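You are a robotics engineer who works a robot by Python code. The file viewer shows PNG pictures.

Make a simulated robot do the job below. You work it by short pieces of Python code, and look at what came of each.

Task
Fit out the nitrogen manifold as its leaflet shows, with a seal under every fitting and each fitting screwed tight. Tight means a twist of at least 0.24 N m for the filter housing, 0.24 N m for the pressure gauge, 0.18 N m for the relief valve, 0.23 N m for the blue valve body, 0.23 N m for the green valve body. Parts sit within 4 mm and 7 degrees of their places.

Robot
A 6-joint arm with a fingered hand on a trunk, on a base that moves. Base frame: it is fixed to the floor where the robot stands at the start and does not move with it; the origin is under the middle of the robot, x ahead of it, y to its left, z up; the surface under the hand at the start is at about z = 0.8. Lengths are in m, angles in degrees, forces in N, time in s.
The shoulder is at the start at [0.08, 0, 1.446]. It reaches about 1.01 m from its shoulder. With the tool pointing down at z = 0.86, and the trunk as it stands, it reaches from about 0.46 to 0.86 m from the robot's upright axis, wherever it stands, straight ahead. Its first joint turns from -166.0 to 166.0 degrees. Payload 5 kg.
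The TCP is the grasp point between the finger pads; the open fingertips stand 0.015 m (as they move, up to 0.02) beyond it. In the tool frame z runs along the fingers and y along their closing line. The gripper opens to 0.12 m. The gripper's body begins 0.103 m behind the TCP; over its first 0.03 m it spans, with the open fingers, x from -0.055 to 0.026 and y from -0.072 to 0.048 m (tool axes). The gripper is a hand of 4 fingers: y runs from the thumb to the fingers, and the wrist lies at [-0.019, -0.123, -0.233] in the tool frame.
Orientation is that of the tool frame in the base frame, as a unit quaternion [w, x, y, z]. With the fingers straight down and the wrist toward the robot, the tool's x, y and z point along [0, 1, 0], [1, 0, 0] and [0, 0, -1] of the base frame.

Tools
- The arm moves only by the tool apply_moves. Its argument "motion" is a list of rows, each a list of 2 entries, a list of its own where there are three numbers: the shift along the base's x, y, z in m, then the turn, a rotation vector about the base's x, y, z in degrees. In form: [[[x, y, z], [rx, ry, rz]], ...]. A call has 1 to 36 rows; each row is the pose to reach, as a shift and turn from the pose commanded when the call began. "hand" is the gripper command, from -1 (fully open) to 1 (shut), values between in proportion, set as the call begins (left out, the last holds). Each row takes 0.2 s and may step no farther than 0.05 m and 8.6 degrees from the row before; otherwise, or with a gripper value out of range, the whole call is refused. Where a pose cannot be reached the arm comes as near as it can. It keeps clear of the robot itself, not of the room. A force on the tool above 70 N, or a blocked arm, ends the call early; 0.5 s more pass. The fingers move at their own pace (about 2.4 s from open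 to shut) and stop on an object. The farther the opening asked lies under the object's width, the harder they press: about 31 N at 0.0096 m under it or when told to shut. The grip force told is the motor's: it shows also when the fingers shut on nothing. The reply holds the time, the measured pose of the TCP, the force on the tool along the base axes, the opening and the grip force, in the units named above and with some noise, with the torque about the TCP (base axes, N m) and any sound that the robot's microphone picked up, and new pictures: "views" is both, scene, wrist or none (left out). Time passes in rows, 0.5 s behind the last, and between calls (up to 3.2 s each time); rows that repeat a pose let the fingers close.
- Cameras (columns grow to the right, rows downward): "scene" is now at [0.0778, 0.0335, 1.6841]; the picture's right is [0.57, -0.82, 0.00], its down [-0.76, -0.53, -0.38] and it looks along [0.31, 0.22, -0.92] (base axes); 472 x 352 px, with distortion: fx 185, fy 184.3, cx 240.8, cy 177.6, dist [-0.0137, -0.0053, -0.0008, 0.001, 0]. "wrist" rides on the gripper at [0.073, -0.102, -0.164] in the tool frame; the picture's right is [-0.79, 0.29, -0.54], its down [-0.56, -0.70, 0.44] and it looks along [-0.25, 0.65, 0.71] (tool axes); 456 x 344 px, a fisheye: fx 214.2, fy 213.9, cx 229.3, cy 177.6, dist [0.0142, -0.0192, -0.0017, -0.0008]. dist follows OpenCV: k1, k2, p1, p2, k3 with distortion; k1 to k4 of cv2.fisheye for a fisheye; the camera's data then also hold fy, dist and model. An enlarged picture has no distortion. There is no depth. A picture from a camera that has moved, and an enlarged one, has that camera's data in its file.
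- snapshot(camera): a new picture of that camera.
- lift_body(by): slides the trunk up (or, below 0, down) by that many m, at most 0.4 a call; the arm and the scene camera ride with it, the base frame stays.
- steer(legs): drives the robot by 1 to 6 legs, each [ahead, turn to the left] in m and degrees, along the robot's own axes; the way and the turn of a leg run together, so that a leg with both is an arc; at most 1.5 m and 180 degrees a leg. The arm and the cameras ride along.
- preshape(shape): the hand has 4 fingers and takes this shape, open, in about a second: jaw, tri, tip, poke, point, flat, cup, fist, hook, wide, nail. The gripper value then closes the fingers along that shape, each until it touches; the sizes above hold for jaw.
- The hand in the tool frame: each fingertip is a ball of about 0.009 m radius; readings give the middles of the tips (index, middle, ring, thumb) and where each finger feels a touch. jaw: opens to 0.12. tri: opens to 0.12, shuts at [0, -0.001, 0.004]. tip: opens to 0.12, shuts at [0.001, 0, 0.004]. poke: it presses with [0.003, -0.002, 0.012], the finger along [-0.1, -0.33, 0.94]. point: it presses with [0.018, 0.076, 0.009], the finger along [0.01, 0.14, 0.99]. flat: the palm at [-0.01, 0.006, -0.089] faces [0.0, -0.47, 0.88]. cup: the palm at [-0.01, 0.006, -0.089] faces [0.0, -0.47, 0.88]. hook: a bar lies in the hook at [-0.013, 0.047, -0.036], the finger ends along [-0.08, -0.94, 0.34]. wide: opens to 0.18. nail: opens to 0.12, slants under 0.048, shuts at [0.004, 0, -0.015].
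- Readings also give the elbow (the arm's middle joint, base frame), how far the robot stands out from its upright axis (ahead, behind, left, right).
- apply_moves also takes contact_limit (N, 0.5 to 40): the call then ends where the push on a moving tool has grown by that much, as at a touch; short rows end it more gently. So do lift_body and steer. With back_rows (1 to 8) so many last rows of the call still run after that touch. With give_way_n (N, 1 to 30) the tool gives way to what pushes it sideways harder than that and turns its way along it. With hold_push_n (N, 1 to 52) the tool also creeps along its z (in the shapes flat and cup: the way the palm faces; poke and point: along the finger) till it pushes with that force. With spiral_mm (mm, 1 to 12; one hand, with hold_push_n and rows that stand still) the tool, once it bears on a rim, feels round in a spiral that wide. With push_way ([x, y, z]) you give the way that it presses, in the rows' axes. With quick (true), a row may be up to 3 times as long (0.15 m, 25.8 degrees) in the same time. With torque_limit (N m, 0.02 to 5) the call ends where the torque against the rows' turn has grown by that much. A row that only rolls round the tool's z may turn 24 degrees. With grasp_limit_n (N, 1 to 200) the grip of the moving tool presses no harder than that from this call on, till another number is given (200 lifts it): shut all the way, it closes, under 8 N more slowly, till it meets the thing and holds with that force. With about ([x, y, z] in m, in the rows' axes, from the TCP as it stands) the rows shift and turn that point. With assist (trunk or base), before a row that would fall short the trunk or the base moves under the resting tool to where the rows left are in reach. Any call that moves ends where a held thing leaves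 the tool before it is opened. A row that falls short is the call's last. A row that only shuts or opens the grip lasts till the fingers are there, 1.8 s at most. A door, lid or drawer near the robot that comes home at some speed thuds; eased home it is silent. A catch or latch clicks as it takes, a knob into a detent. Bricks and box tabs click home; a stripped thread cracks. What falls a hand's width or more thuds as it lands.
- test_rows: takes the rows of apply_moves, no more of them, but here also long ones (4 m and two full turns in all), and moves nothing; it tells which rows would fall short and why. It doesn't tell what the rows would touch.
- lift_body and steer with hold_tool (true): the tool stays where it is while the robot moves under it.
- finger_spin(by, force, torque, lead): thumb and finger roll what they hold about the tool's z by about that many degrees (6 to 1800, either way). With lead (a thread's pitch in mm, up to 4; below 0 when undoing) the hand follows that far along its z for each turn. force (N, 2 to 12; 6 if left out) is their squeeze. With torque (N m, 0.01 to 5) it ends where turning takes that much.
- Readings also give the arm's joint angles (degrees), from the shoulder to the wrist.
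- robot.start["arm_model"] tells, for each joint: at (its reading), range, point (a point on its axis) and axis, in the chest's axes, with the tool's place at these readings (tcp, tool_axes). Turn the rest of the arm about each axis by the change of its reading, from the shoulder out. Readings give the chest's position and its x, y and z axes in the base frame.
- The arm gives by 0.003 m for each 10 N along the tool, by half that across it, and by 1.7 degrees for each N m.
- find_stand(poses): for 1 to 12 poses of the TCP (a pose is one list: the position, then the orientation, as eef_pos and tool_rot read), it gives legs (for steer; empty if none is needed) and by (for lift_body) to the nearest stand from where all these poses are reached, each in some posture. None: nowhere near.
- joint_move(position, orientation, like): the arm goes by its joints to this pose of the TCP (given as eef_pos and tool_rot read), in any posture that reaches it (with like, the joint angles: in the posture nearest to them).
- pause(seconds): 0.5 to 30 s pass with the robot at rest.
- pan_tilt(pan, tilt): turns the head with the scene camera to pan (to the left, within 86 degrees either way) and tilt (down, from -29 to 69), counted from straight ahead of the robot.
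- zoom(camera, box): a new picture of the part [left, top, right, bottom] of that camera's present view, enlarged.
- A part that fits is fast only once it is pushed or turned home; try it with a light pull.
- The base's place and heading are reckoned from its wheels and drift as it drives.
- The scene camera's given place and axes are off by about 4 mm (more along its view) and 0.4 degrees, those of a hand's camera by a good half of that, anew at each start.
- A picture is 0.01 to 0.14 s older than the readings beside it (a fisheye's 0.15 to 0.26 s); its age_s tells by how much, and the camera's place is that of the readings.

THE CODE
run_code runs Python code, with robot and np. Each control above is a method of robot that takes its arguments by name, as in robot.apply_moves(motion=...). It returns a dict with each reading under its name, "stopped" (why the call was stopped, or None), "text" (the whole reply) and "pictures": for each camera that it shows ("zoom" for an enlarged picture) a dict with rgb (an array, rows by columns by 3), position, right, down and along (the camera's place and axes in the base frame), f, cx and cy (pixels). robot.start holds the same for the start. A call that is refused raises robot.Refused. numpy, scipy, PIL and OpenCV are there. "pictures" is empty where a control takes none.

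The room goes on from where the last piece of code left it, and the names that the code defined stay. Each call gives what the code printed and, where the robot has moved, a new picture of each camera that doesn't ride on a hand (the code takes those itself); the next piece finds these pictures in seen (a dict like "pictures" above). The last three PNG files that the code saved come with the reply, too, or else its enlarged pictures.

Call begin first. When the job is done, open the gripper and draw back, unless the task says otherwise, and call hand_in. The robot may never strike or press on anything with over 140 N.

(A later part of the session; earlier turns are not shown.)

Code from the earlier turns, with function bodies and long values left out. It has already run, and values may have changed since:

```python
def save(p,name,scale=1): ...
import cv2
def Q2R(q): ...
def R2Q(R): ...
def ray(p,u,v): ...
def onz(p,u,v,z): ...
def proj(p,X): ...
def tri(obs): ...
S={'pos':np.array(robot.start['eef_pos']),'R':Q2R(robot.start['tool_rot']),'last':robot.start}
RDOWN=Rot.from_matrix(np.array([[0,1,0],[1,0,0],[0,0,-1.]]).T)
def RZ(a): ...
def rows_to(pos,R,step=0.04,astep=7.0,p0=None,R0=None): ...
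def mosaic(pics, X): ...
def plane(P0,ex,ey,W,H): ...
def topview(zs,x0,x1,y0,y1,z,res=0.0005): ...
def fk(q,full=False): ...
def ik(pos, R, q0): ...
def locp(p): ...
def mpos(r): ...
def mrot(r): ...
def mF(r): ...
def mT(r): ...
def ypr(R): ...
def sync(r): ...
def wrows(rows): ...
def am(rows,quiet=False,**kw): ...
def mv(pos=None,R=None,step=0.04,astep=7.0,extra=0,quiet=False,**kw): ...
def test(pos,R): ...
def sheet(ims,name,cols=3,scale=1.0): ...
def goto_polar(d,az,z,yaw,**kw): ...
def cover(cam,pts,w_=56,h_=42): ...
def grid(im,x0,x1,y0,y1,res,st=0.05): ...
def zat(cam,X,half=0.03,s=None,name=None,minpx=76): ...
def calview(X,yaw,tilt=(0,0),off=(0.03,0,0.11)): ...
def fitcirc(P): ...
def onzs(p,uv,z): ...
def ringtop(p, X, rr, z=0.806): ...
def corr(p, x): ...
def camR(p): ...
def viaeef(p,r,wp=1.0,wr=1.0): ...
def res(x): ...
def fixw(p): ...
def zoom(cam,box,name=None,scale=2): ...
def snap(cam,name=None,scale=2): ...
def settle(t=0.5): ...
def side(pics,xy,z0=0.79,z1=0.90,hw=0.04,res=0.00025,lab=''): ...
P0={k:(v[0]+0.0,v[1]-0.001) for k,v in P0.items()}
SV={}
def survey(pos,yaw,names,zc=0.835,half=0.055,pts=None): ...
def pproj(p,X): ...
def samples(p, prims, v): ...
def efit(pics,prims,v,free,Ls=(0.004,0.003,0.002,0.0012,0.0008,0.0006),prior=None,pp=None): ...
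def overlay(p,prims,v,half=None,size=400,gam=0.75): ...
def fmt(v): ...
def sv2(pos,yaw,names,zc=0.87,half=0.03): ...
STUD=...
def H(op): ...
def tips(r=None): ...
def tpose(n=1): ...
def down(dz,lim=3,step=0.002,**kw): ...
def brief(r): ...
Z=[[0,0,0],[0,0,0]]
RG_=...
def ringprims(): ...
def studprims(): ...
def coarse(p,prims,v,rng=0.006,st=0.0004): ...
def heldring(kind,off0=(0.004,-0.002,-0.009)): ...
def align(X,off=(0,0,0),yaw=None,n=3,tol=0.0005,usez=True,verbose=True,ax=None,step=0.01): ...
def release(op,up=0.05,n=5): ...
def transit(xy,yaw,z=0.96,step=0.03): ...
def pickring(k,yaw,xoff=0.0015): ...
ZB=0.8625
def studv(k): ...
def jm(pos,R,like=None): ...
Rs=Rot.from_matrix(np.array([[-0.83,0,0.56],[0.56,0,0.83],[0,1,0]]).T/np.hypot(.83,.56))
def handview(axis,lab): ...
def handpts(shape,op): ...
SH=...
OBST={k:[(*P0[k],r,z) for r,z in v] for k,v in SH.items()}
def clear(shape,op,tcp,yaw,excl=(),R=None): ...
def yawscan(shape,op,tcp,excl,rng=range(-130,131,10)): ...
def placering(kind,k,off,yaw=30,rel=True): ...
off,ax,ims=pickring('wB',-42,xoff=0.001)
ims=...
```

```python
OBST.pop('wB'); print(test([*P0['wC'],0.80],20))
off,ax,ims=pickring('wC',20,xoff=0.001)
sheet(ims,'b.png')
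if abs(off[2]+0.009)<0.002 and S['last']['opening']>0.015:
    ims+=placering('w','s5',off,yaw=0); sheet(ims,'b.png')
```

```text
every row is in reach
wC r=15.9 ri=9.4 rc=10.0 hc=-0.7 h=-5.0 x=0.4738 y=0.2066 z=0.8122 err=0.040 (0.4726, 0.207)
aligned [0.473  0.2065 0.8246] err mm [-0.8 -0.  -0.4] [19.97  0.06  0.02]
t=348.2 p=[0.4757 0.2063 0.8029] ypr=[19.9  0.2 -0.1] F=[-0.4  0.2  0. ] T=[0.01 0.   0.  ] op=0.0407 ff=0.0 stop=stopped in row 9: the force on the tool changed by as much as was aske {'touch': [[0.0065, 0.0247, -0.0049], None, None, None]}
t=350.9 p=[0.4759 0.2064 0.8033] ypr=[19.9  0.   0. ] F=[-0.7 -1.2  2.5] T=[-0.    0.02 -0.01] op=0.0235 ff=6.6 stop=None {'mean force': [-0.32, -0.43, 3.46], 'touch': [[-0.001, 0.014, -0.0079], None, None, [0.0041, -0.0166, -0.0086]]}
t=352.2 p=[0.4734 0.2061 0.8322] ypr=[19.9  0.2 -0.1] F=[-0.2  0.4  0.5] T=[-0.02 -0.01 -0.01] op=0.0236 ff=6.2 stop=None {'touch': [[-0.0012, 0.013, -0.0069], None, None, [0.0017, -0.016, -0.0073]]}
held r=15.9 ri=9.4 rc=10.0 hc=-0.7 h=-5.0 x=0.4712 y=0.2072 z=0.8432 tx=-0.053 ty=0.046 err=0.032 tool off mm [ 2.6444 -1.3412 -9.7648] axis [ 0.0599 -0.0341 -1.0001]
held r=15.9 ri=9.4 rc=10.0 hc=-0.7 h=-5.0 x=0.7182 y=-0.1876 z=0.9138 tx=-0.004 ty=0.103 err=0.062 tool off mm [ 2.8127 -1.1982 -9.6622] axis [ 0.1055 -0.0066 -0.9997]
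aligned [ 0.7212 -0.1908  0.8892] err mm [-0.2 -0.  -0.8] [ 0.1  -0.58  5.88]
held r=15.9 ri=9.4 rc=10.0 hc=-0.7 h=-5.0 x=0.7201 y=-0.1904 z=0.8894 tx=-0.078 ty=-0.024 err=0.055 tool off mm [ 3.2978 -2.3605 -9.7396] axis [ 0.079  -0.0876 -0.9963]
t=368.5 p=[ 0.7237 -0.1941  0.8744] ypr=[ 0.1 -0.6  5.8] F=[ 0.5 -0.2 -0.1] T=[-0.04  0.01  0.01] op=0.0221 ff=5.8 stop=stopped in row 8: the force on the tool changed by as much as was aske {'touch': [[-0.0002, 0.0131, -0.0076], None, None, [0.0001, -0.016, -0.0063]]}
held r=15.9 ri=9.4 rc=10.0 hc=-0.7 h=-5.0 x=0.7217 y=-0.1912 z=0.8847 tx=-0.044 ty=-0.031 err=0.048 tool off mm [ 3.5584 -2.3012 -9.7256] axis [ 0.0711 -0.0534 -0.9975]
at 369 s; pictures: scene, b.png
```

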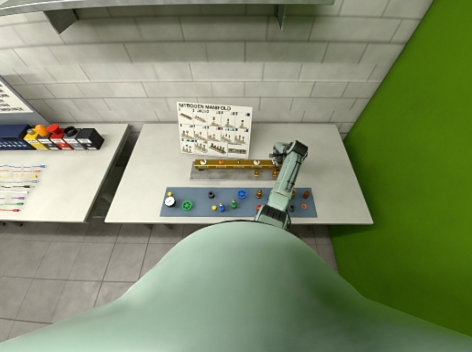

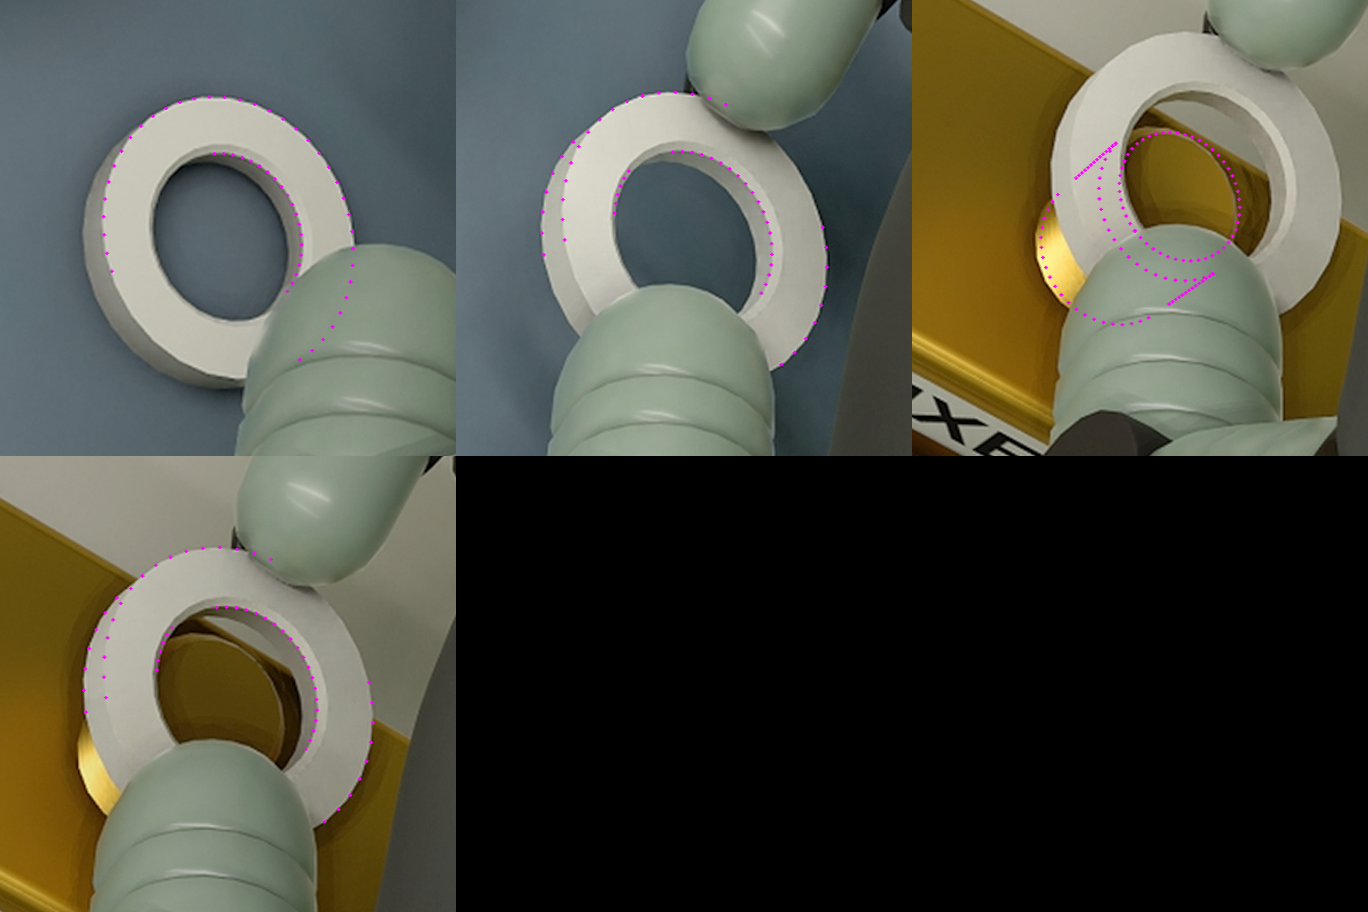

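```python
def relring(kind,k,off):
    off,ax,p,v=heldring(kind,off)
    pr=[('c','rt',0,-70,70),('c','r',-0.0018,-60,40),('c','r',-0.018,110,170)]
    u=efit([p],pr,studv(k),['x','y'],Ls=(0.0012,0.0008,0.0005)); print('stud',fmt(u))
    e=np.array([u['x']-(v['x']-v['tx']*0.004),u['y']-(v['y']-v['ty']*0.004),0]); print('err mm',e*1000)
    return off,e,overlay(p,pr,u,half=130,size=700)
off,e,im=relring('w','s5',off); sheet([im],'a.png')
```

```text
held r=15.9 ri=9.4 rc=10.0 hc=-0.7 h=-5.0 x=0.7216 y=-0.1913 z=0.8848 tx=-0.057 ty=-0.031 err=0.049 tool off mm [ 3.388  -2.3632 -9.7304] axis [ 0.071  -0.0668 -0.9974]
stud x=0.7217 y=-0.1905 z=0.8805 r=8.9 rt=7.3 err=0.124
err mm [-0.2038  0.6831  0.    ]
at 370 s; pictures: scene, a.png
```

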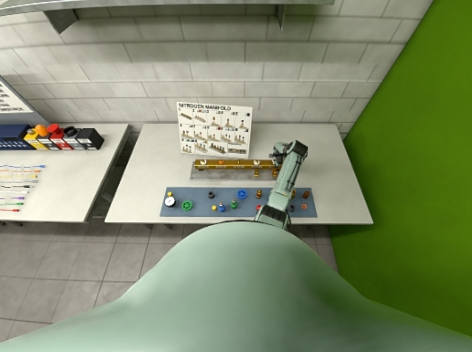

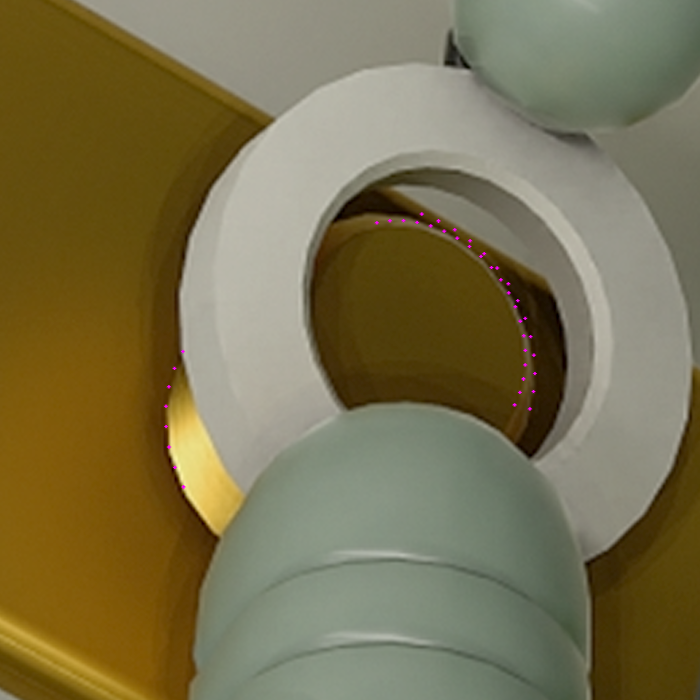

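```python
mv(S['pos']+[-0.0004,0.0008,0.001],extra=1,quiet=True)
r=down(0.0185,3.5,0.001)
off,ax,p,v=heldring('w',off); ims=[overlay(p,ringprims(),v,half=150,size=456)]
if v['z']<0.871:
    release(0.04,0.06); mv(S['pos']+RZ(0).apply([0,-0.02,0]),quiet=True)
    tp,tR,s=tpose(); ims.append(zat('wrist',[*STUD['s5'],0.87],0.03,s)); print('released')
sheet(ims,'a.png')
```

```text
t=374.0 p=[ 0.7241 -0.1924  0.8582] ypr=[ 0.1 -0.6  5.8] F=[ 0.4 -0.2  1.7] T=[ 0.02  0.04 -0.03] op=0.0229 ff=5.7 stop=None {'touch': [[-0.0014, 0.014, -0.0074], None, None, [-0.0012, -0.0167, -0.0059]]}
held r=15.9 ri=9.4 rc=10.0 hc=-0.7 h=-5.0 x=0.7214 y=-0.1906 z=0.8680 tx=-0.015 ty=0.019 err=0.058 tool off mm [ 2.949  -1.5787 -9.7351] axis [ 0.1212 -0.0243 -0.9926]
released
at 380 s; pictures: scene, a.png
```

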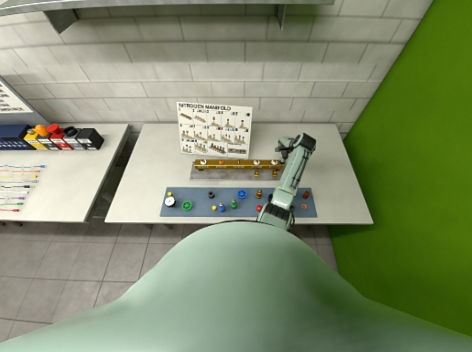

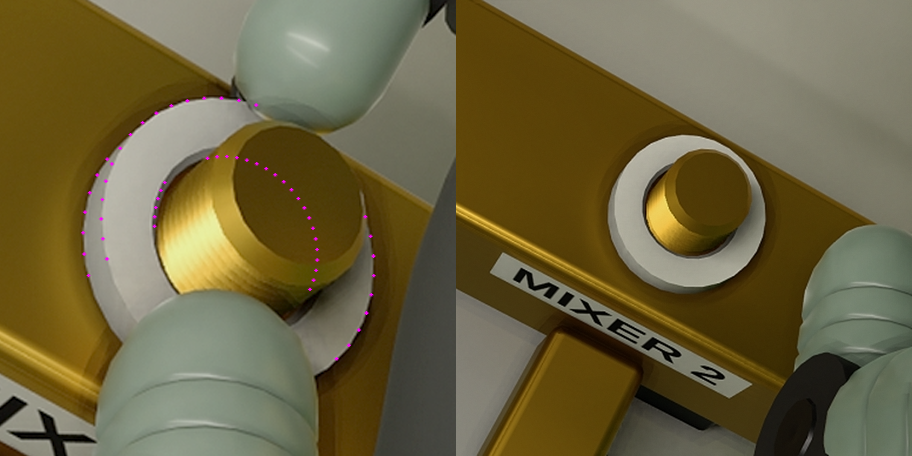

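```python
OBST.pop('wC')
transit(P0['oB'],-60); mv(hand=H(0.033),extra=3,quiet=True); mv([*P0['oB'],0.90],-100,step=0.02,extra=1)
tp,tR,s=tpose(); p=zat('wrist',[*P0['oB'],0.81],0.03,s)
v=dict(RG_['o'],x=P0['oB'][0],y=P0['oB'][1],z=0.8122); pr=[('c','r',0,-170,170),('c','ri','hc',-70,70)]
v=coarse(p,pr,v); v=efit([p],pr,v,['x','y'],Ls=(0.001,0.0006)); print(fmt(v)); P0['oB']=(v['x'],v['y'])
for y in range(-122,-96,3):
    t=np.array([*P0['oB'],0.802])-(RZ(y)*RDOWN).apply([0.0015,-0.001,0]); print(y,clear('nail',0.033,t,y,('oB',)),clear('nail',0.033,t,y,('oB','hou')),clear('nail',0.033,t,y,('oB','sB')))
print(test([*P0['oB'],0.80],-108))
sheet([overlay(p,pr,v),s],'a.png',scale=1.7)
```

```text
t=386.2 p=[ 0.4789 -0.3246  0.9007] ypr=[-100.     0.5   -0.1] F=[-0.1  0.8  0.8] T=[0.   0.   0.02] op=0.0337 ff=0.1 stop=None 
r=12.9 ri=6.5 rc=7.1 hc=-0.7 h=-5.0 x=0.4763 y=-0.3284 z=0.8122 err=0.094
-122 (np.float64(-0.0009276837629288697), 'hou') (np.float64(0.019225832558972897), 'sB') (np.float64(-0.0009276837629288697), 'hou')
-119 (np.float64(0.00022812343678415593), 'hou') (np.float64(0.016378815856728512), 'sB') (np.float64(0.00022812343678415593), 'hou')
-116 (np.float64(0.0016971931688693712), 'hou') (np.float64(0.013516930562831014), 'sB') (np.float64(0.0016971931688693712), 'hou')
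-113 (np.float64(0.0034401689385222412), 'hou') (np.float64(0.010661458517159418), 'sB') (np.float64(0.0034401689385222412), 'hou')
-110 (np.float64(0.0054174803946648396), 'hou') (np.float64(0.007822583944090612), 'sB') (np.float64(0.0054174803946648396), 'hou')
-107 (np.float64(0.0050131152027102915), 'sB') (np.float64(0.0050131152027102915), 'sB') (np.float64(0.007591739997141288), 'hou')
-104 (np.float64(0.002249528284418649), 'sB') (np.float64(0.002249528284418649), 'sB') (np.float64(0.009929069555154617), 'hou')
-101 (np.float64(-0.0004465186266187082), 'sB') (np.float64(-0.0004465186266187082), 'sB') (np.float64(0.01239960534200923), 'hou')
-98 (np.float64(-0.00304600359591772), 'sB') (np.float64(-0.00304600359591772), 'sB') (np.float64(0.01497747220867269), 'hou')
every row is in reach
at 387 s; pictures: scene, a.png
```

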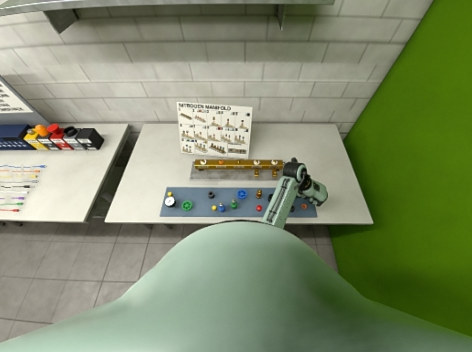

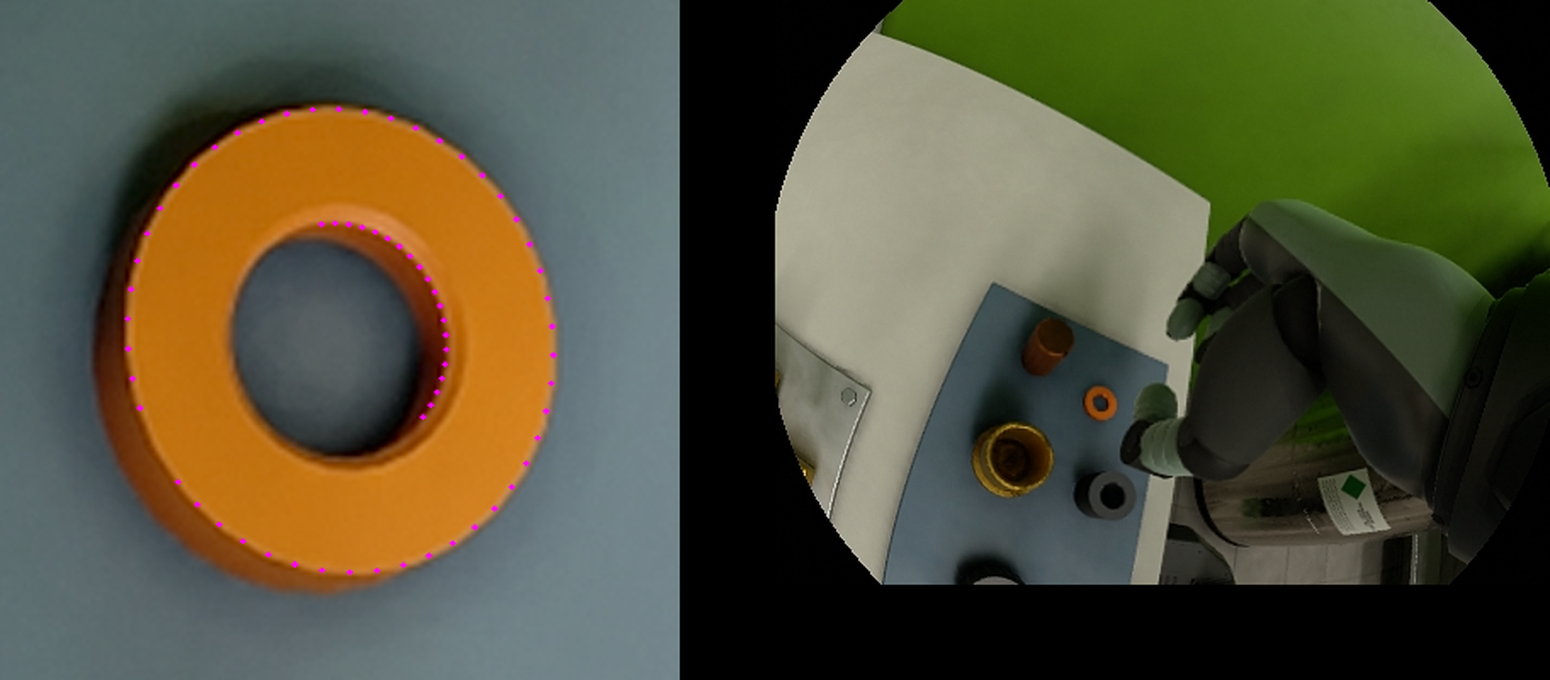

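```python
yaw=-108.5; t=np.array([*P0['oB'],0.84])-(RZ(yaw)*RDOWN).apply([0.0015,-0.001,0])
mv(t+[0,0,0.04],yaw,step=0.01,quiet=True); mv(t,yaw,step=0.005,contact_limit=3)
tp,tR,s=tpose(); p=zoom('wrist',[130,90,350,310])
def handover(p,shape,op,k=2):
    im=cv2.resize(np.array(p['rgb']).astype(np.uint8),None,fx=k,fy=k,interpolation=cv2.INTER_CUBIC); im=(255*(im/255.)**0.6).astype(np.uint8)
    hp=handpts(shape,op)[:42]; X=p['tp']+p['tR'].apply(hp[:,:3]); uv=pproj(p,X); d=(X-p['position'])@p['along']
    for i in (0,6,13,20,21,27,34): cv2.circle(im,tuple(int(a*k) for a in uv[i]),int(k*p['f']*hp[i,3]/d[i]),(255,0,255),1,cv2.LINE_AA)
    return im
sheet([handover(p,'nail',0.033)],'a.png')
zat('scene',[*P0['oB'],0.83],0.09,name='b.png');
```

```text
t=390.0 p=[ 0.4753 -0.3282  0.8402] ypr=[-108.6    0.3   -0.1] F=[ 0.   0.  -0.1] T=[0.06 0.01 0.02] op=0.0337 ff=0.1 stop=None
at 391 s; pictures: scene, a.png, b.png
```

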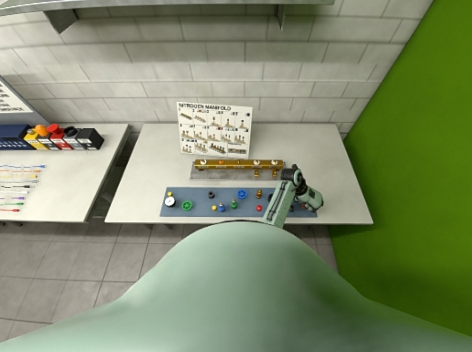

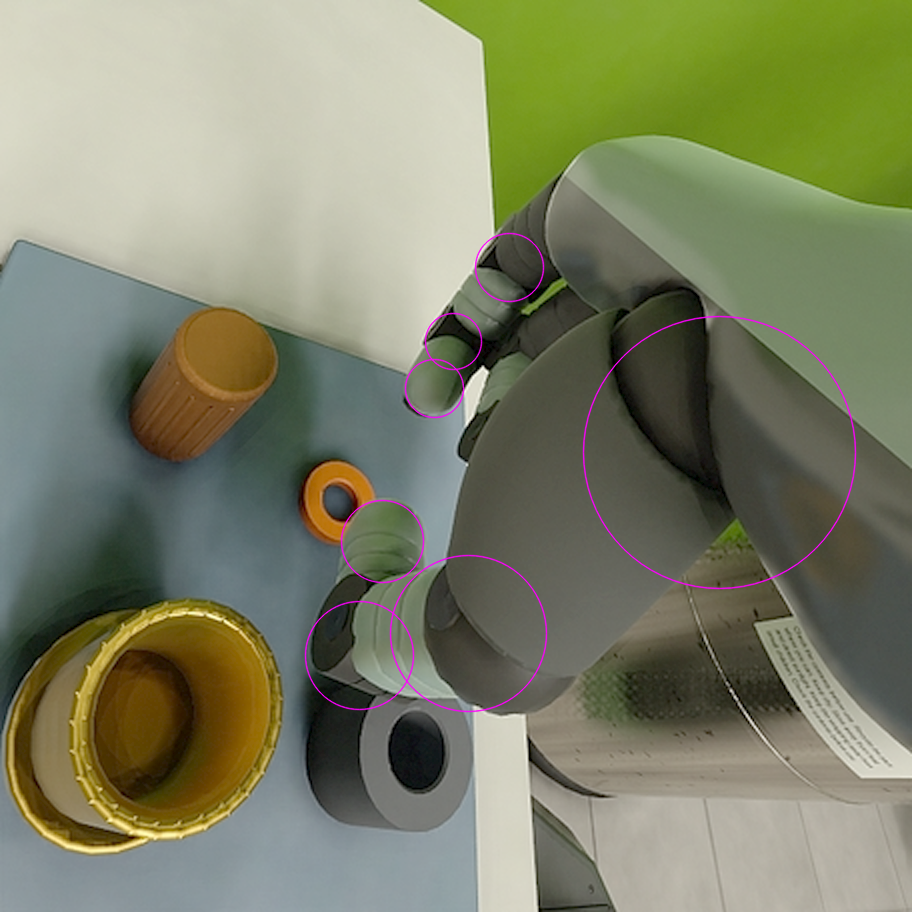

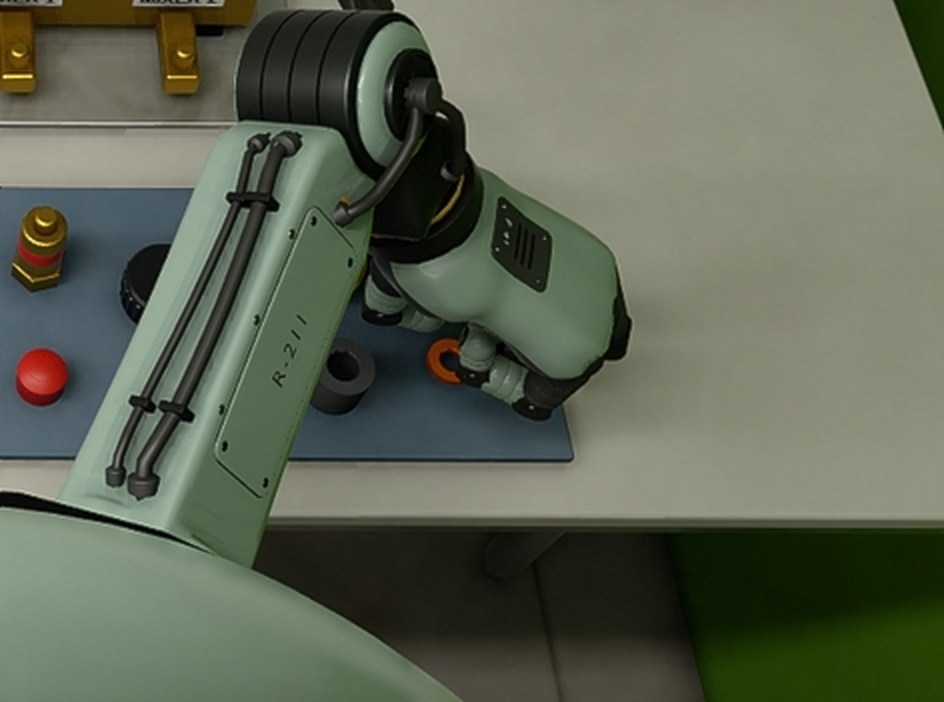

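```python
X=np.array([*P0['oB'],0.825]); off=(0.0015,-0.001,-0.0155)
mv(X-(RZ(yaw)*RDOWN).apply(off)+[0,0,0.003],yaw,step=0.003,contact_limit=3)
s=align(X,off,yaw); a=zoom('wrist',[130,110,330,310])
r=down(0.012,2.5,0.001)
if not r['stopped']: r=down(0.003,2.5,0.001)
assert abs(S['pos'][2]-0.8015)<0.0035
r=am([Z]*6,hand=1,grasp_limit_n=6,hold_push_n=3)
r=am([[[0,0,0.008*k],[0,0,0]] for k in range(1,11)])
off,ax,p,v=heldring('o',(0.003,-0.002,-0.009))
ims=[a,overlay(p,ringprims(),v,half=150,size=456),zoom('wrist',[100,110,300,310])]
sheet(ims,'b.png')
if abs(off[2]+0.009)<0.002 and S['last']['opening']>0.012:
    transit([0.55,-0.25],-40)
    ims+=placering('o','s3',off,yaw=15); sheet(ims,'b.png')
```

```text
t=393.0 p=[ 0.4753 -0.3279  0.8112] ypr=[-108.6    0.3   -0.1] F=[ 0.7 -0.1  0.2] T=[0.02 0.01 0.  ] op=0.0337 ff=0.0 stop=None 
aligned [ 0.476  -0.3279  0.825 ] err mm [-0.3  0.5  0. ] [-108.56   -0.12   -0.16]
t=398.2 p=[ 0.4736 -0.3297  0.8035] ypr=[-108.5   -0.1   -0.2] F=[-0.1 -0.   1.8] T=[-0.01 -0.02  0.01] op=0.0323 ff=0.1 stop=stopped in row 10: the force on the tool changed by as much as was ask {'touch': [[0.0081, 0.0199, -0.0055], None, None, None]}
t=400.7 p=[ 0.4738 -0.3284  0.8021] ypr=[-108.5   -0.    -0.1] F=[-0.6 -0.2  2.6] T=[ 0.01 -0.01  0.02] op=0.0192 ff=6.0 stop=None {'mean force': [-0.38, 0.55, 3.09], 'touch': [[0.0026, 0.012, -0.0077], None, None, [0.0008, -0.0143, -0.0087]]}
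t=403.2 p=[ 0.4742 -0.3301  0.8805] ypr=[-108.5   -0.1   -0.2] F=[0.3 0.8 0.1] T=[ 0.04 -0.    0.  ] op=0.0191 ff=3.4 stop=None {'touch': [[0.0008, 0.0111, -0.0078], None, None, [0.0006, -0.0155, -0.007]]}
held r=12.9 ri=6.5 rc=7.1 hc=-0.7 h=-5.0 x=0.4759 y=-0.3296 z=0.8898 tx=-0.048 ty=0.033 err=0.030 tool off mm [ 1.047  -1.04   -9.1147] axis [-0.0559 -0.0134 -1.0001]
held r=12.9 ri=6.5 rc=7.1 hc=-0.7 h=-5.0 x=0.7240 y=0.0101 z=0.9113 tx=0.023 ty=-0.089 err=0.029 tool off mm [ 1.1266 -1.0938 -9.1335] axis [-0.091  -0.0009 -1.0001]
aligned [0.7223 0.0087 0.8894] err mm [-1.6 -0.4 -0.6] [14.88  1.38 -5.19]
held r=12.9 ri=6.5 rc=7.1 hc=-0.7 h=-5.0 x=0.7222 y=0.0088 z=0.8895 tx=0.001 ty=0.000 err=0.033 tool off mm [ 1.2054 -1.1493 -9.2336] axis [-0.0939  0.0013 -0.9956]
t=422.2 p=[0.7252 0.0079 0.86  ] ypr=[14.9  1.4 -5.2] F=[ 0.4 -0.  -0.3] T=[-0.03 -0.02  0.02] op=0.0191 ff=2.8 stop=None {'touch': [[0.0017, 0.0112, -0.0074], None, None, [0.001, -0.0142, -0.0071]]}
held r=12.9 ri=6.5 rc=7.1 hc=-0.7 h=-5.0 x=0.7241 y=0.0098 z=0.8696 tx=0.001 ty=0.013 err=0.083 tool off mm [ 1.2715 -1.1112 -9.3141] axis [-0.0828  0.0054 -0.9966]
t=423.6 p=[0.7261 0.0071 0.8578] ypr=[14.9  1.4 -5.2] F=[0.3 0.1 0.4] T=[ 0.03 -0.01  0.  ] op=0.019 ff=2.7 stop=None {'touch': [[0.001, 0.0116, -0.0076], None, None, [0.0008, -0.0136, -0.0068]]}
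held r=12.9 ri=6.5 rc=7.1 hc=-0.7 h=-5.0 x=0.7245 y=0.0100 z=0.8672 tx=0.010 ty=0.014 err=0.066 tool off mm [ 1.3192 -1.1612 -9.4008] axis [-0.0844  0.0144 -0.9965]
released
at 429 s; pictures: scene, b.png
```

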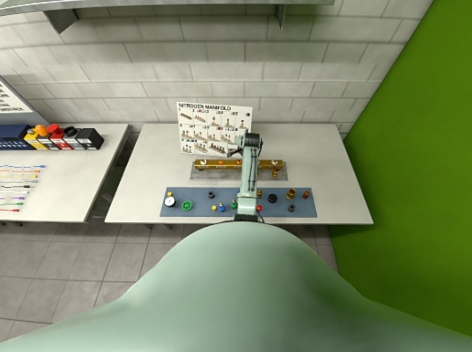

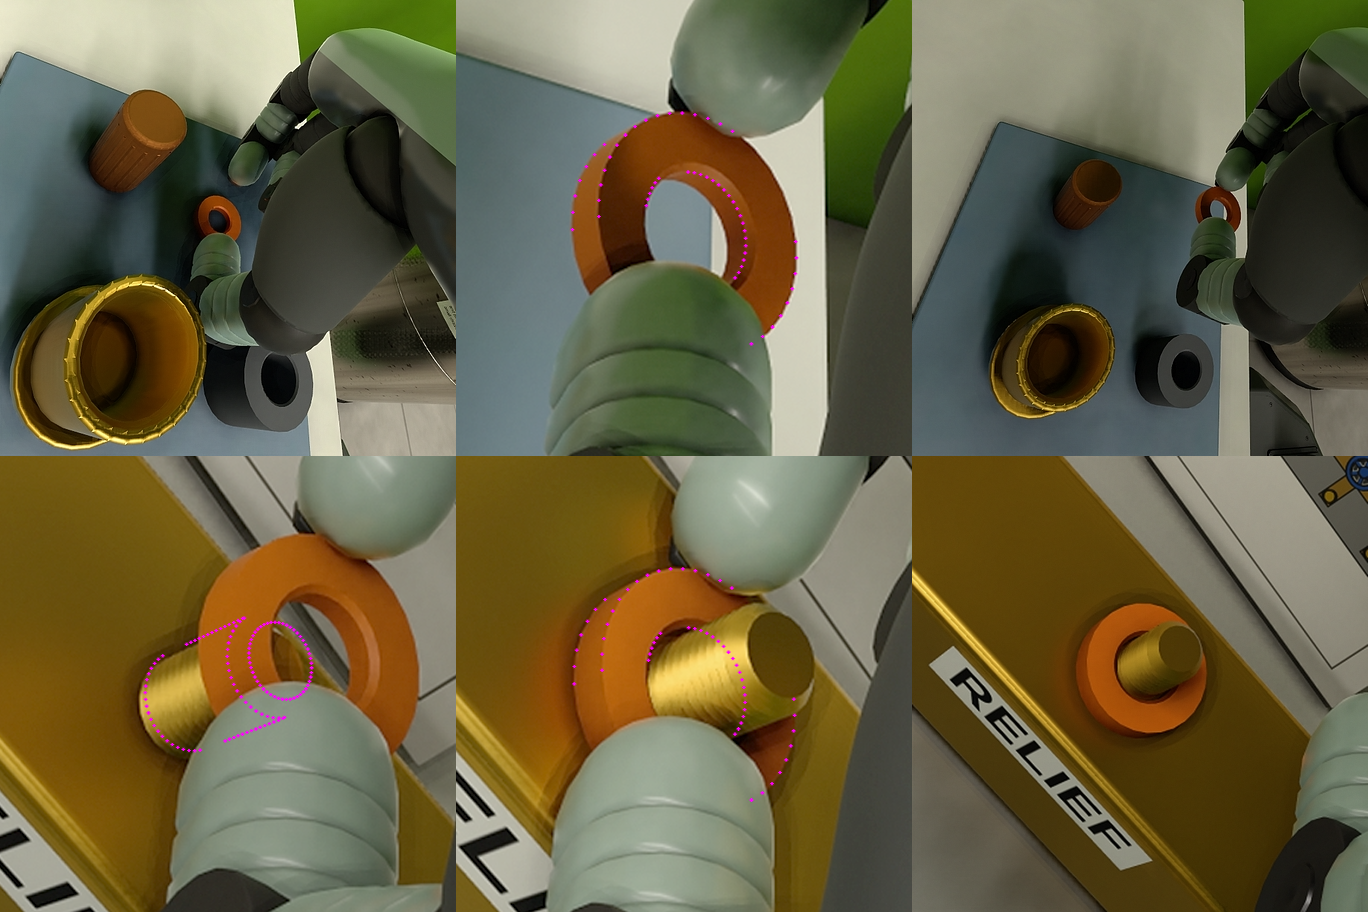

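```python
OBST.pop('oB')
STUD['s3']=(0.7241,0.0096); STUD['s4']=(0.7225,-0.0905); STUD['s5']=(0.7214,-0.1906); STUD['s2']=(0.7251,0.1093); STUD['s1']=(0.7262,0.2092)
transit([0.60,-0.2],0); robot.preshape(shape='tri'); mv(hand=H(0.052),extra=4,quiet=True)
yawscan('tri',0.052,[*P0['hou'],0.855],('hou',))
HP=[]
for yaw,d in((-70,(0,0)),(10,(0,-0.02))):
    transit(np.array(P0['hou'])+RZ(yaw).apply([0,-0.025,0])[:2],yaw); mv([*S['pos'][:2],0.915],step=0.02,extra=1,quiet=True)
    tp,tR,s=tpose(); HP.append(zat('wrist',[*P0['hou'],0.845],0.05,s))
pr=[('c','r',-0.0007,-80,80),('s','r',-0.035,-0.004),('c','rf','hf',100,260)]
v=dict(x=P0['hou'][0],y=P0['hou'][1],z=0.869,r=0.0183,rf=0.023,hf=-0.046)
v=efit(HP,pr,v,list(v),Ls=(0.003,0.002,0.001,0.0007)); print(fmt(v))
sheet([overlay(p,pr,v,size=600,half=170) for p in HP]+[side([SV['hou'][0]],(v['x'],v['y']),0.78,0.9,res=0.0002)],'a.png')
```

```text
('hou',) -130:22 -120:19 -110:16 -100:16 -90:11 -80:7 -70:8 -60:13 -50:20 -40:23 -30:18 -20:14 -10:12 0:12 10:13 20:16 30:20 40:25 50:31 60:24 70:18 80:14 90:13 100:15 110:19 120:24 130:19
x=0.5329 y=-0.2613 z=0.8663 r=18.5 rf=22.9 hf=-35.0 err=0.120
at 445 s; pictures: scene, a.png
```

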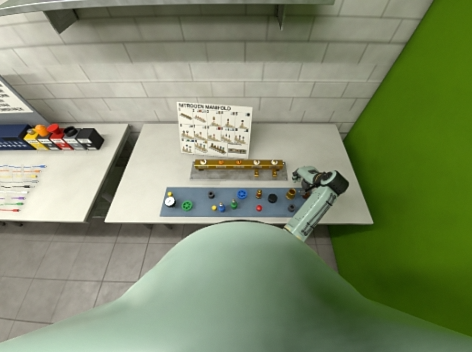

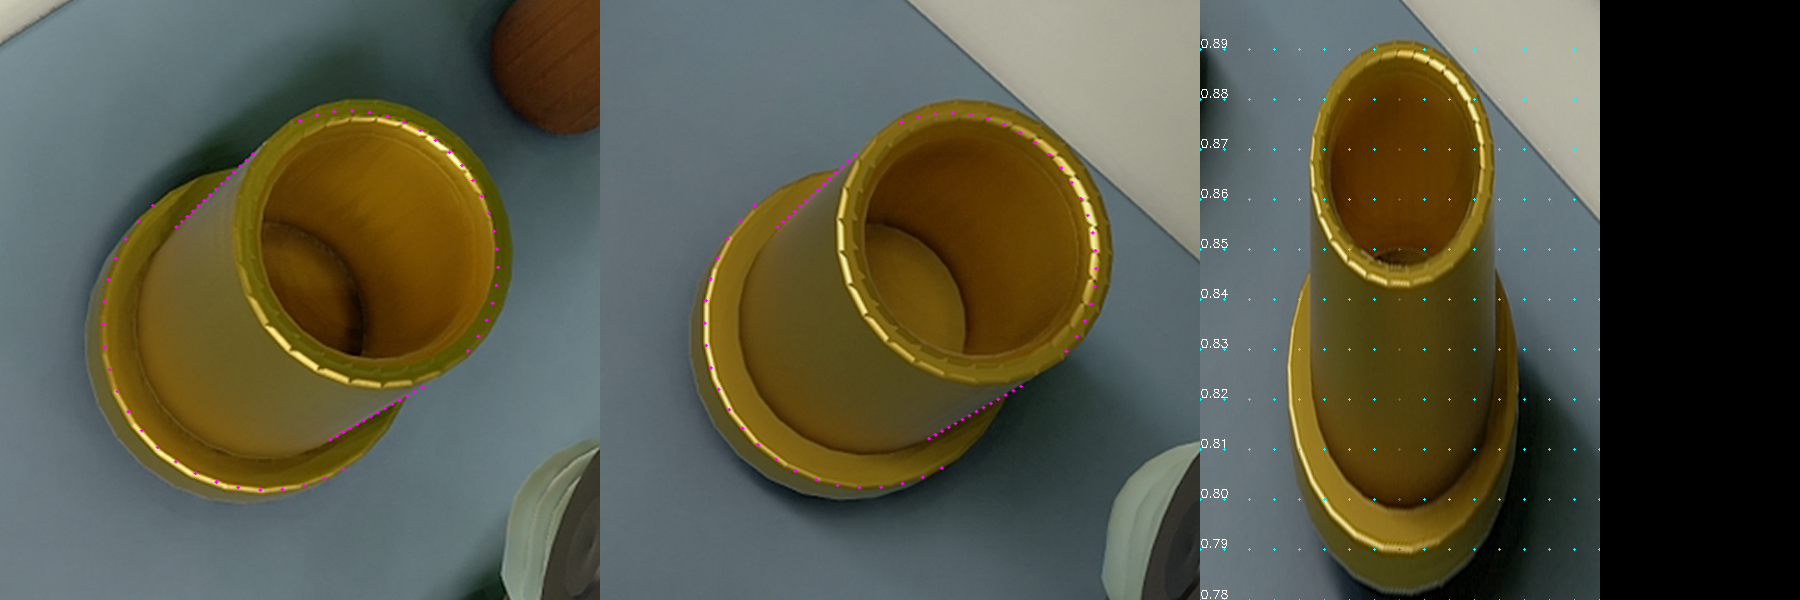

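```python
P0['hou']=(0.533,-0.2613); yaw=-30
mv([*P0['hou'],0.90],yaw,step=0.01,quiet=True)
align([*P0['hou'],0.89],(0,0.001,0),yaw)
mv(S['pos']-[0,0,0.034],step=0.004,contact_limit=3)
s=align([*P0['hou'],0.856],(0,0.001,0),yaw); a=zat('wrist',[*P0['hou'],0.85],0.05,s)
F0=np.mean([settle(1.0)['mean force'] if 'mean force' in S['last'] else S['last']['contact_force']],0); print(F0)
r=am([Z]*6,hand=1,grasp_limit_n=18); print(tips())
tp,tR,s=tpose(); b=zat('wrist',[*P0['hou'],0.85],0.05,s); print(tp,ypr(tR)); GR=dict(tp=tp,tR=tR)
r=am([[[0,0,0.006*k],[0,0,0]] for k in range(1,9)]+[[[0,0,0.048],[0,0,0]]]*3); print(tips())
tp,tR,s=tpose(); c=zat('wrist',[*P0['hou'],0.895],0.05,s)
sheet([a,b,c],'a.png',scale=1.3)
```

```text
aligned [ 0.5327 -0.2615  0.8898] err mm [-0.3 -0.2 -0.2] [-30.04  -0.12  -0.07]
t=452.0 p=[ 0.5318 -0.2585  0.8536] ypr=[-29.9  -0.1  -0.1] F=[ 0.8 -0.3  0.3] T=[-0.    0.01 -0.03] op=0.0518 ff=0.0 stop=None 
aligned [ 0.5329 -0.2613  0.8568] err mm [-0.1  0.   0.8] [-29.88  -0.18  -0.04]
[-0.22 -0.11  0.05]
t=458.9 p=[ 0.5316 -0.2601  0.856 ] ypr=[-29.9  -0.   -0.2] F=[-0.4 -0.3 -0.1] T=[-0.02 -0.   -0.01] op=0.0284 ff=17.2 stop=None {'mean force': [0.15, -0.21, 0.01], 'touch': [[0.0096, 0.016, 0.0057], [-0.0079, 0.0173, 0.0041], None, [-0.0007, -0.0168, 0.0032]]}
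[[ 0.012   0.0228  0.0045]
 [-0.0116  0.0228  0.0035]
 [-0.0326 -0.0055 -0.0778]
 [-0.0004 -0.0241  0.0033]]
[ 0.5316 -0.2602  0.8561] [-29.8639  -0.1299  -0.0643]
t=461.7 p=[ 0.5336 -0.2622  0.9046] ypr=[-29.9  -0.1  -0.1] F=[-0.6  0.2 -1.4] T=[ 0.01 -0.01  0.  ] op=0.0275 ff=18.0 stop=None {'mean force': [-0.2, -0.03, -2.3], 'touch': [[0.0088, 0.0173, 0.0051], [-0.0077, 0.018, 0.0042], None, [-0.0004, -0.0164, 0.0033]]}
[[ 0.012   0.0228  0.0045]
 [-0.0116  0.0228  0.0035]
 [-0.0326 -0.0055 -0.0778]
 [-0.0004 -0.0241  0.0033]]
at 462 s; pictures: scene, a.png
```

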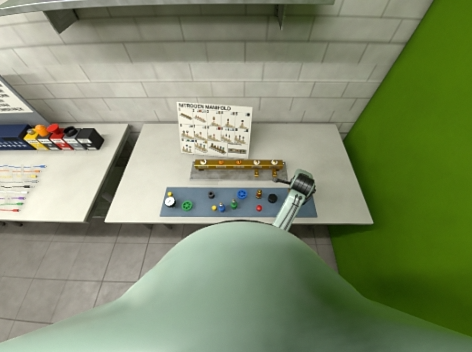

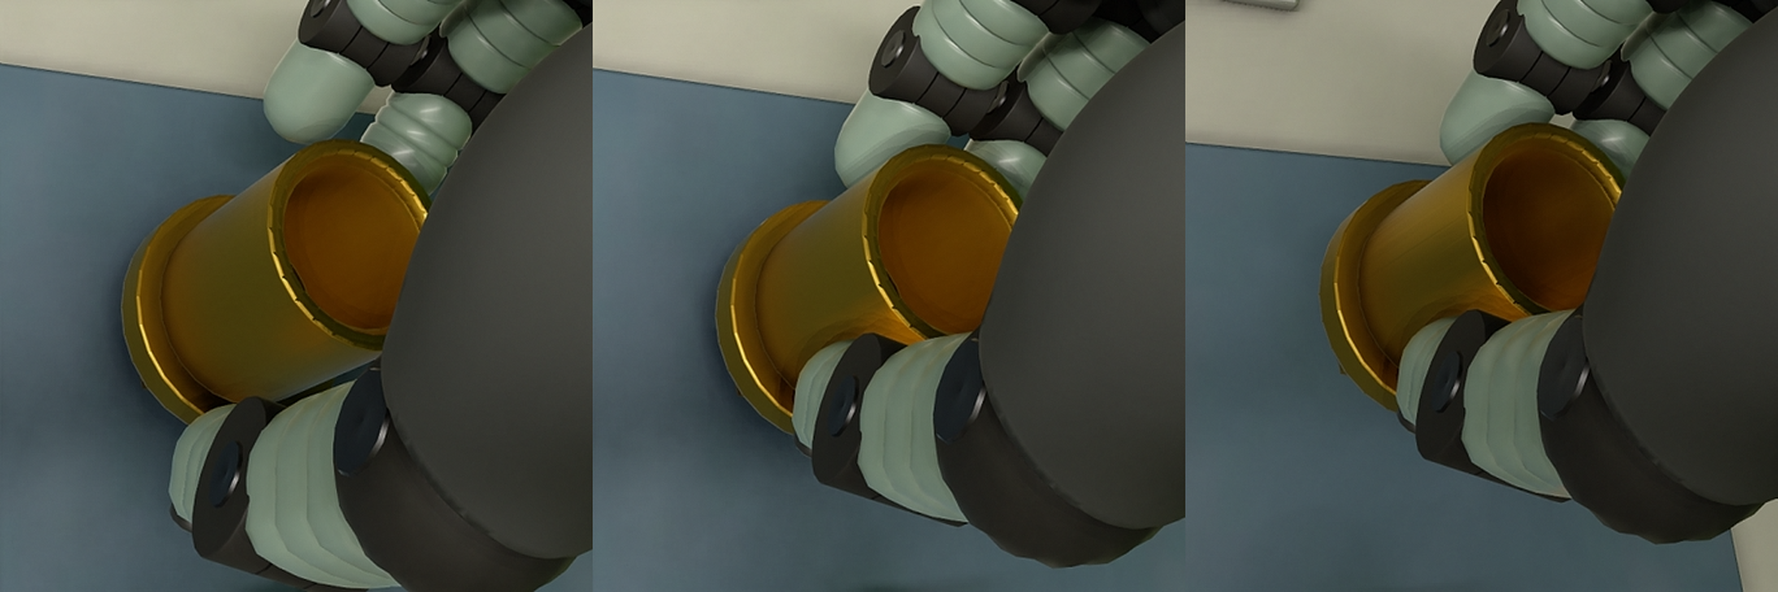

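```python
def heldfit(pre,prims,v0,shape,off0,half=0.05,look=-0.02,rng=0.003):
    # pre: picture before the grip; v0: known world pose + shape guesses
    v=coarse(pre,prims,v0,0.0015); d=np.array([v['x']-v0['x'],v['y']-v0['y']])
    v=efit([pre],prims,v,['x','y']+shape,Ls=(0.0015,0.001,0.0007,0.0005),prior=dict(x=0.0004,y=0.0004)); print('pre',fmt(v))
    HF.update(prims=prims,v=v,half=half,look=look,pre=overlay(pre,prims,v,size=500))
    return held(off0,rng=rng)
HF={}
def held(off0,ax0=(0,0,-1),rng=0.002,zp=0.0003):
    tp,tR,s=tpose(); X=tp+tR.apply(off0); p=zat('wrist',X+[0,0,HF['look']],HF['half'],s); a=tR.apply(ax0)
    v=dict(HF['v'],x=X[0],y=X[1],z=X[2],tx=a[0]/a[2],ty=a[1]/a[2]); v=coarse(p,HF['prims'],v,rng)
    v=efit([p],HF['prims'],v,['x','y','z','tx','ty'],Ls=(0.0015,0.001,0.0007,0.0005),prior=dict(z=zp,tx=0.1,ty=0.1))
    off=tR.inv().apply(np.array([v['x'],v['y'],v['z']])-tp); ax=tR.inv().apply([v['tx'],v['ty'],1]); ax/=np.linalg.norm(ax)
    print('held top',np.array([v['x'],v['y'],v['z']]),'world tilt deg',np.degrees([v['tx'],v['ty']]).round(1),'err',round(v['err'],3),'| tool off mm',(off*1000).round(1),'tilt deg',np.degrees(ax[:2]).round(1))
    HF.update(p=p,cur=v); return off,ax,overlay(p,HF['prims'],v,size=500)
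prH=[('c','r',-0.0007,20,85),('s','r',-0.033,-0.003,(1,)),('c','rf','hf',100,175),('c','r','hj',110,180),('c','ri',-0.001,100,200)]
v0=dict(x=P0['hou'][0],y=P0['hou'][1],z=0.870,r=0.0184,rf=0.023,hf=-0.045,hj=-0.038,ri=0.015)
off,ax,im=heldfit(a,prH,v0,['r','rf','hf','hj','ri'],(0,0.0,-0.014))
sheet([HF['pre'],im],'a.png',scale=1.3)
```

```text
pre x=0.5330 y=-0.2624 z=0.8700 r=18.9 rf=22.6 hf=-48.7 hj=-39.2 ri=15.2 err=0.049
held top [ 0.5348 -0.2631  0.918 ] world tilt deg [ 0.2 -0.2] err 0.064 | tool off mm [ -0.9   1.4 -14. ] tilt deg [-0.1  0.3]
at 463 s; pictures: scene, a.png
```

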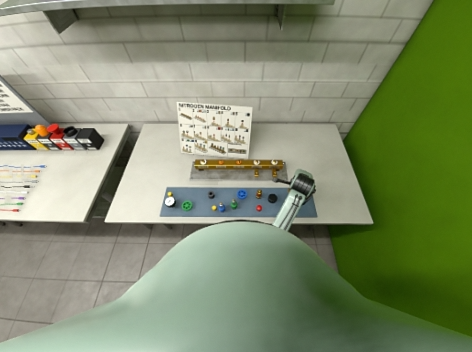

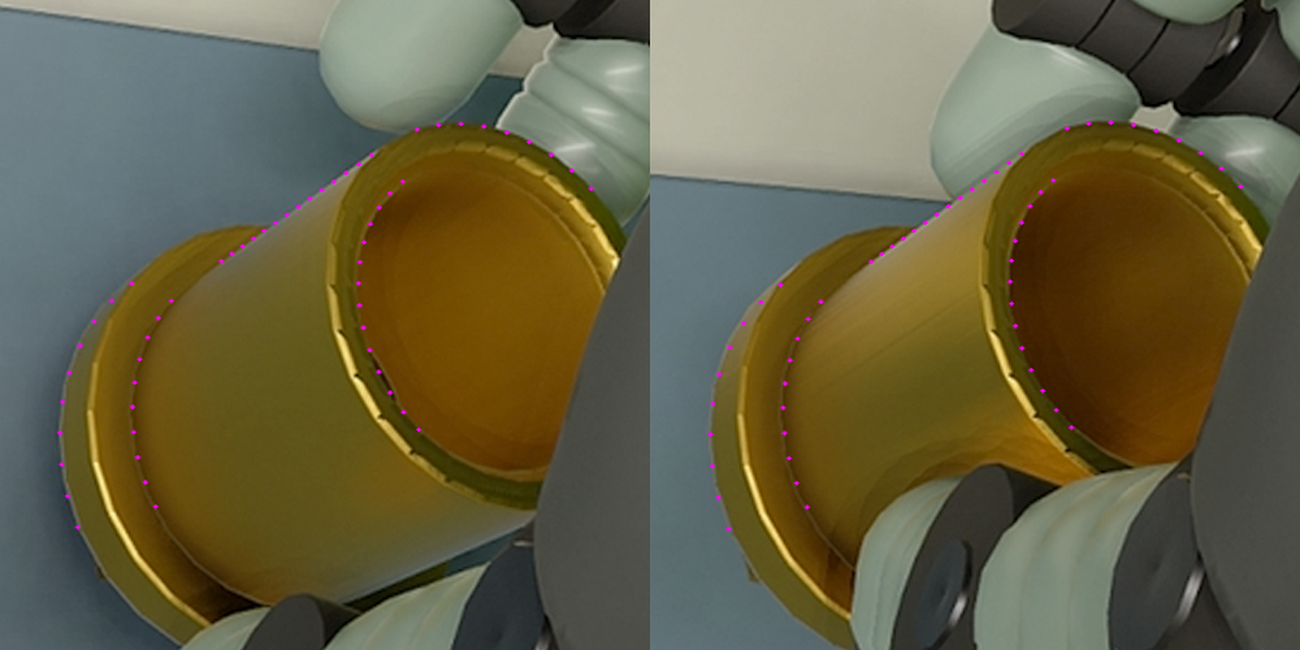

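```python
OBST.pop('hou')
transit([0.62,-0.1],0,z=0.99,step=0.025); transit(STUD['s1'],70,z=0.99,step=0.02)
mv([*STUD['s1'],0.95],70,step=0.01,extra=1,quiet=True)
off,ax,im1=held(off,ax)
LH=0.063
def bottom(off,ax,L): return np.array(off)-np.array(ax)*L
ob=bottom(off,ax,LH)+[0.0002,0.0001,0]; print(ob)
s=align([*STUD['s1'],0.886],ob,70,ax=ax if np.hypot(*ax[:2])>0.015 else None,n=4)
for yaw in(-60,-70,90): print(yaw,test([*STUD['s1'],0.92],yaw))
a=zat('wrist',[*STUD['s1'],0.895],0.05,s); b=zat('scene',[*STUD['s1'],0.89],0.05,minpx=40)
sheet([im1,a,b],'a.png',scale=1.2)
```

```text
held top [0.7282 0.2086 0.9629] world tilt deg [0.7 0. ] err 0.081 | tool off mm [ -1.5   0.7 -13.9] tilt deg [-1.   0.3]
[-0.0002  0.0004  0.049 ]
aligned [0.7256 0.2082 0.8855] err mm [-0.6 -1.  -0.5] [70.18  0.79 -0.14]
-60 every row is in reach
-70 every row is in reach
90 every row is in reach
at 477 s; pictures: scene, a.png
```

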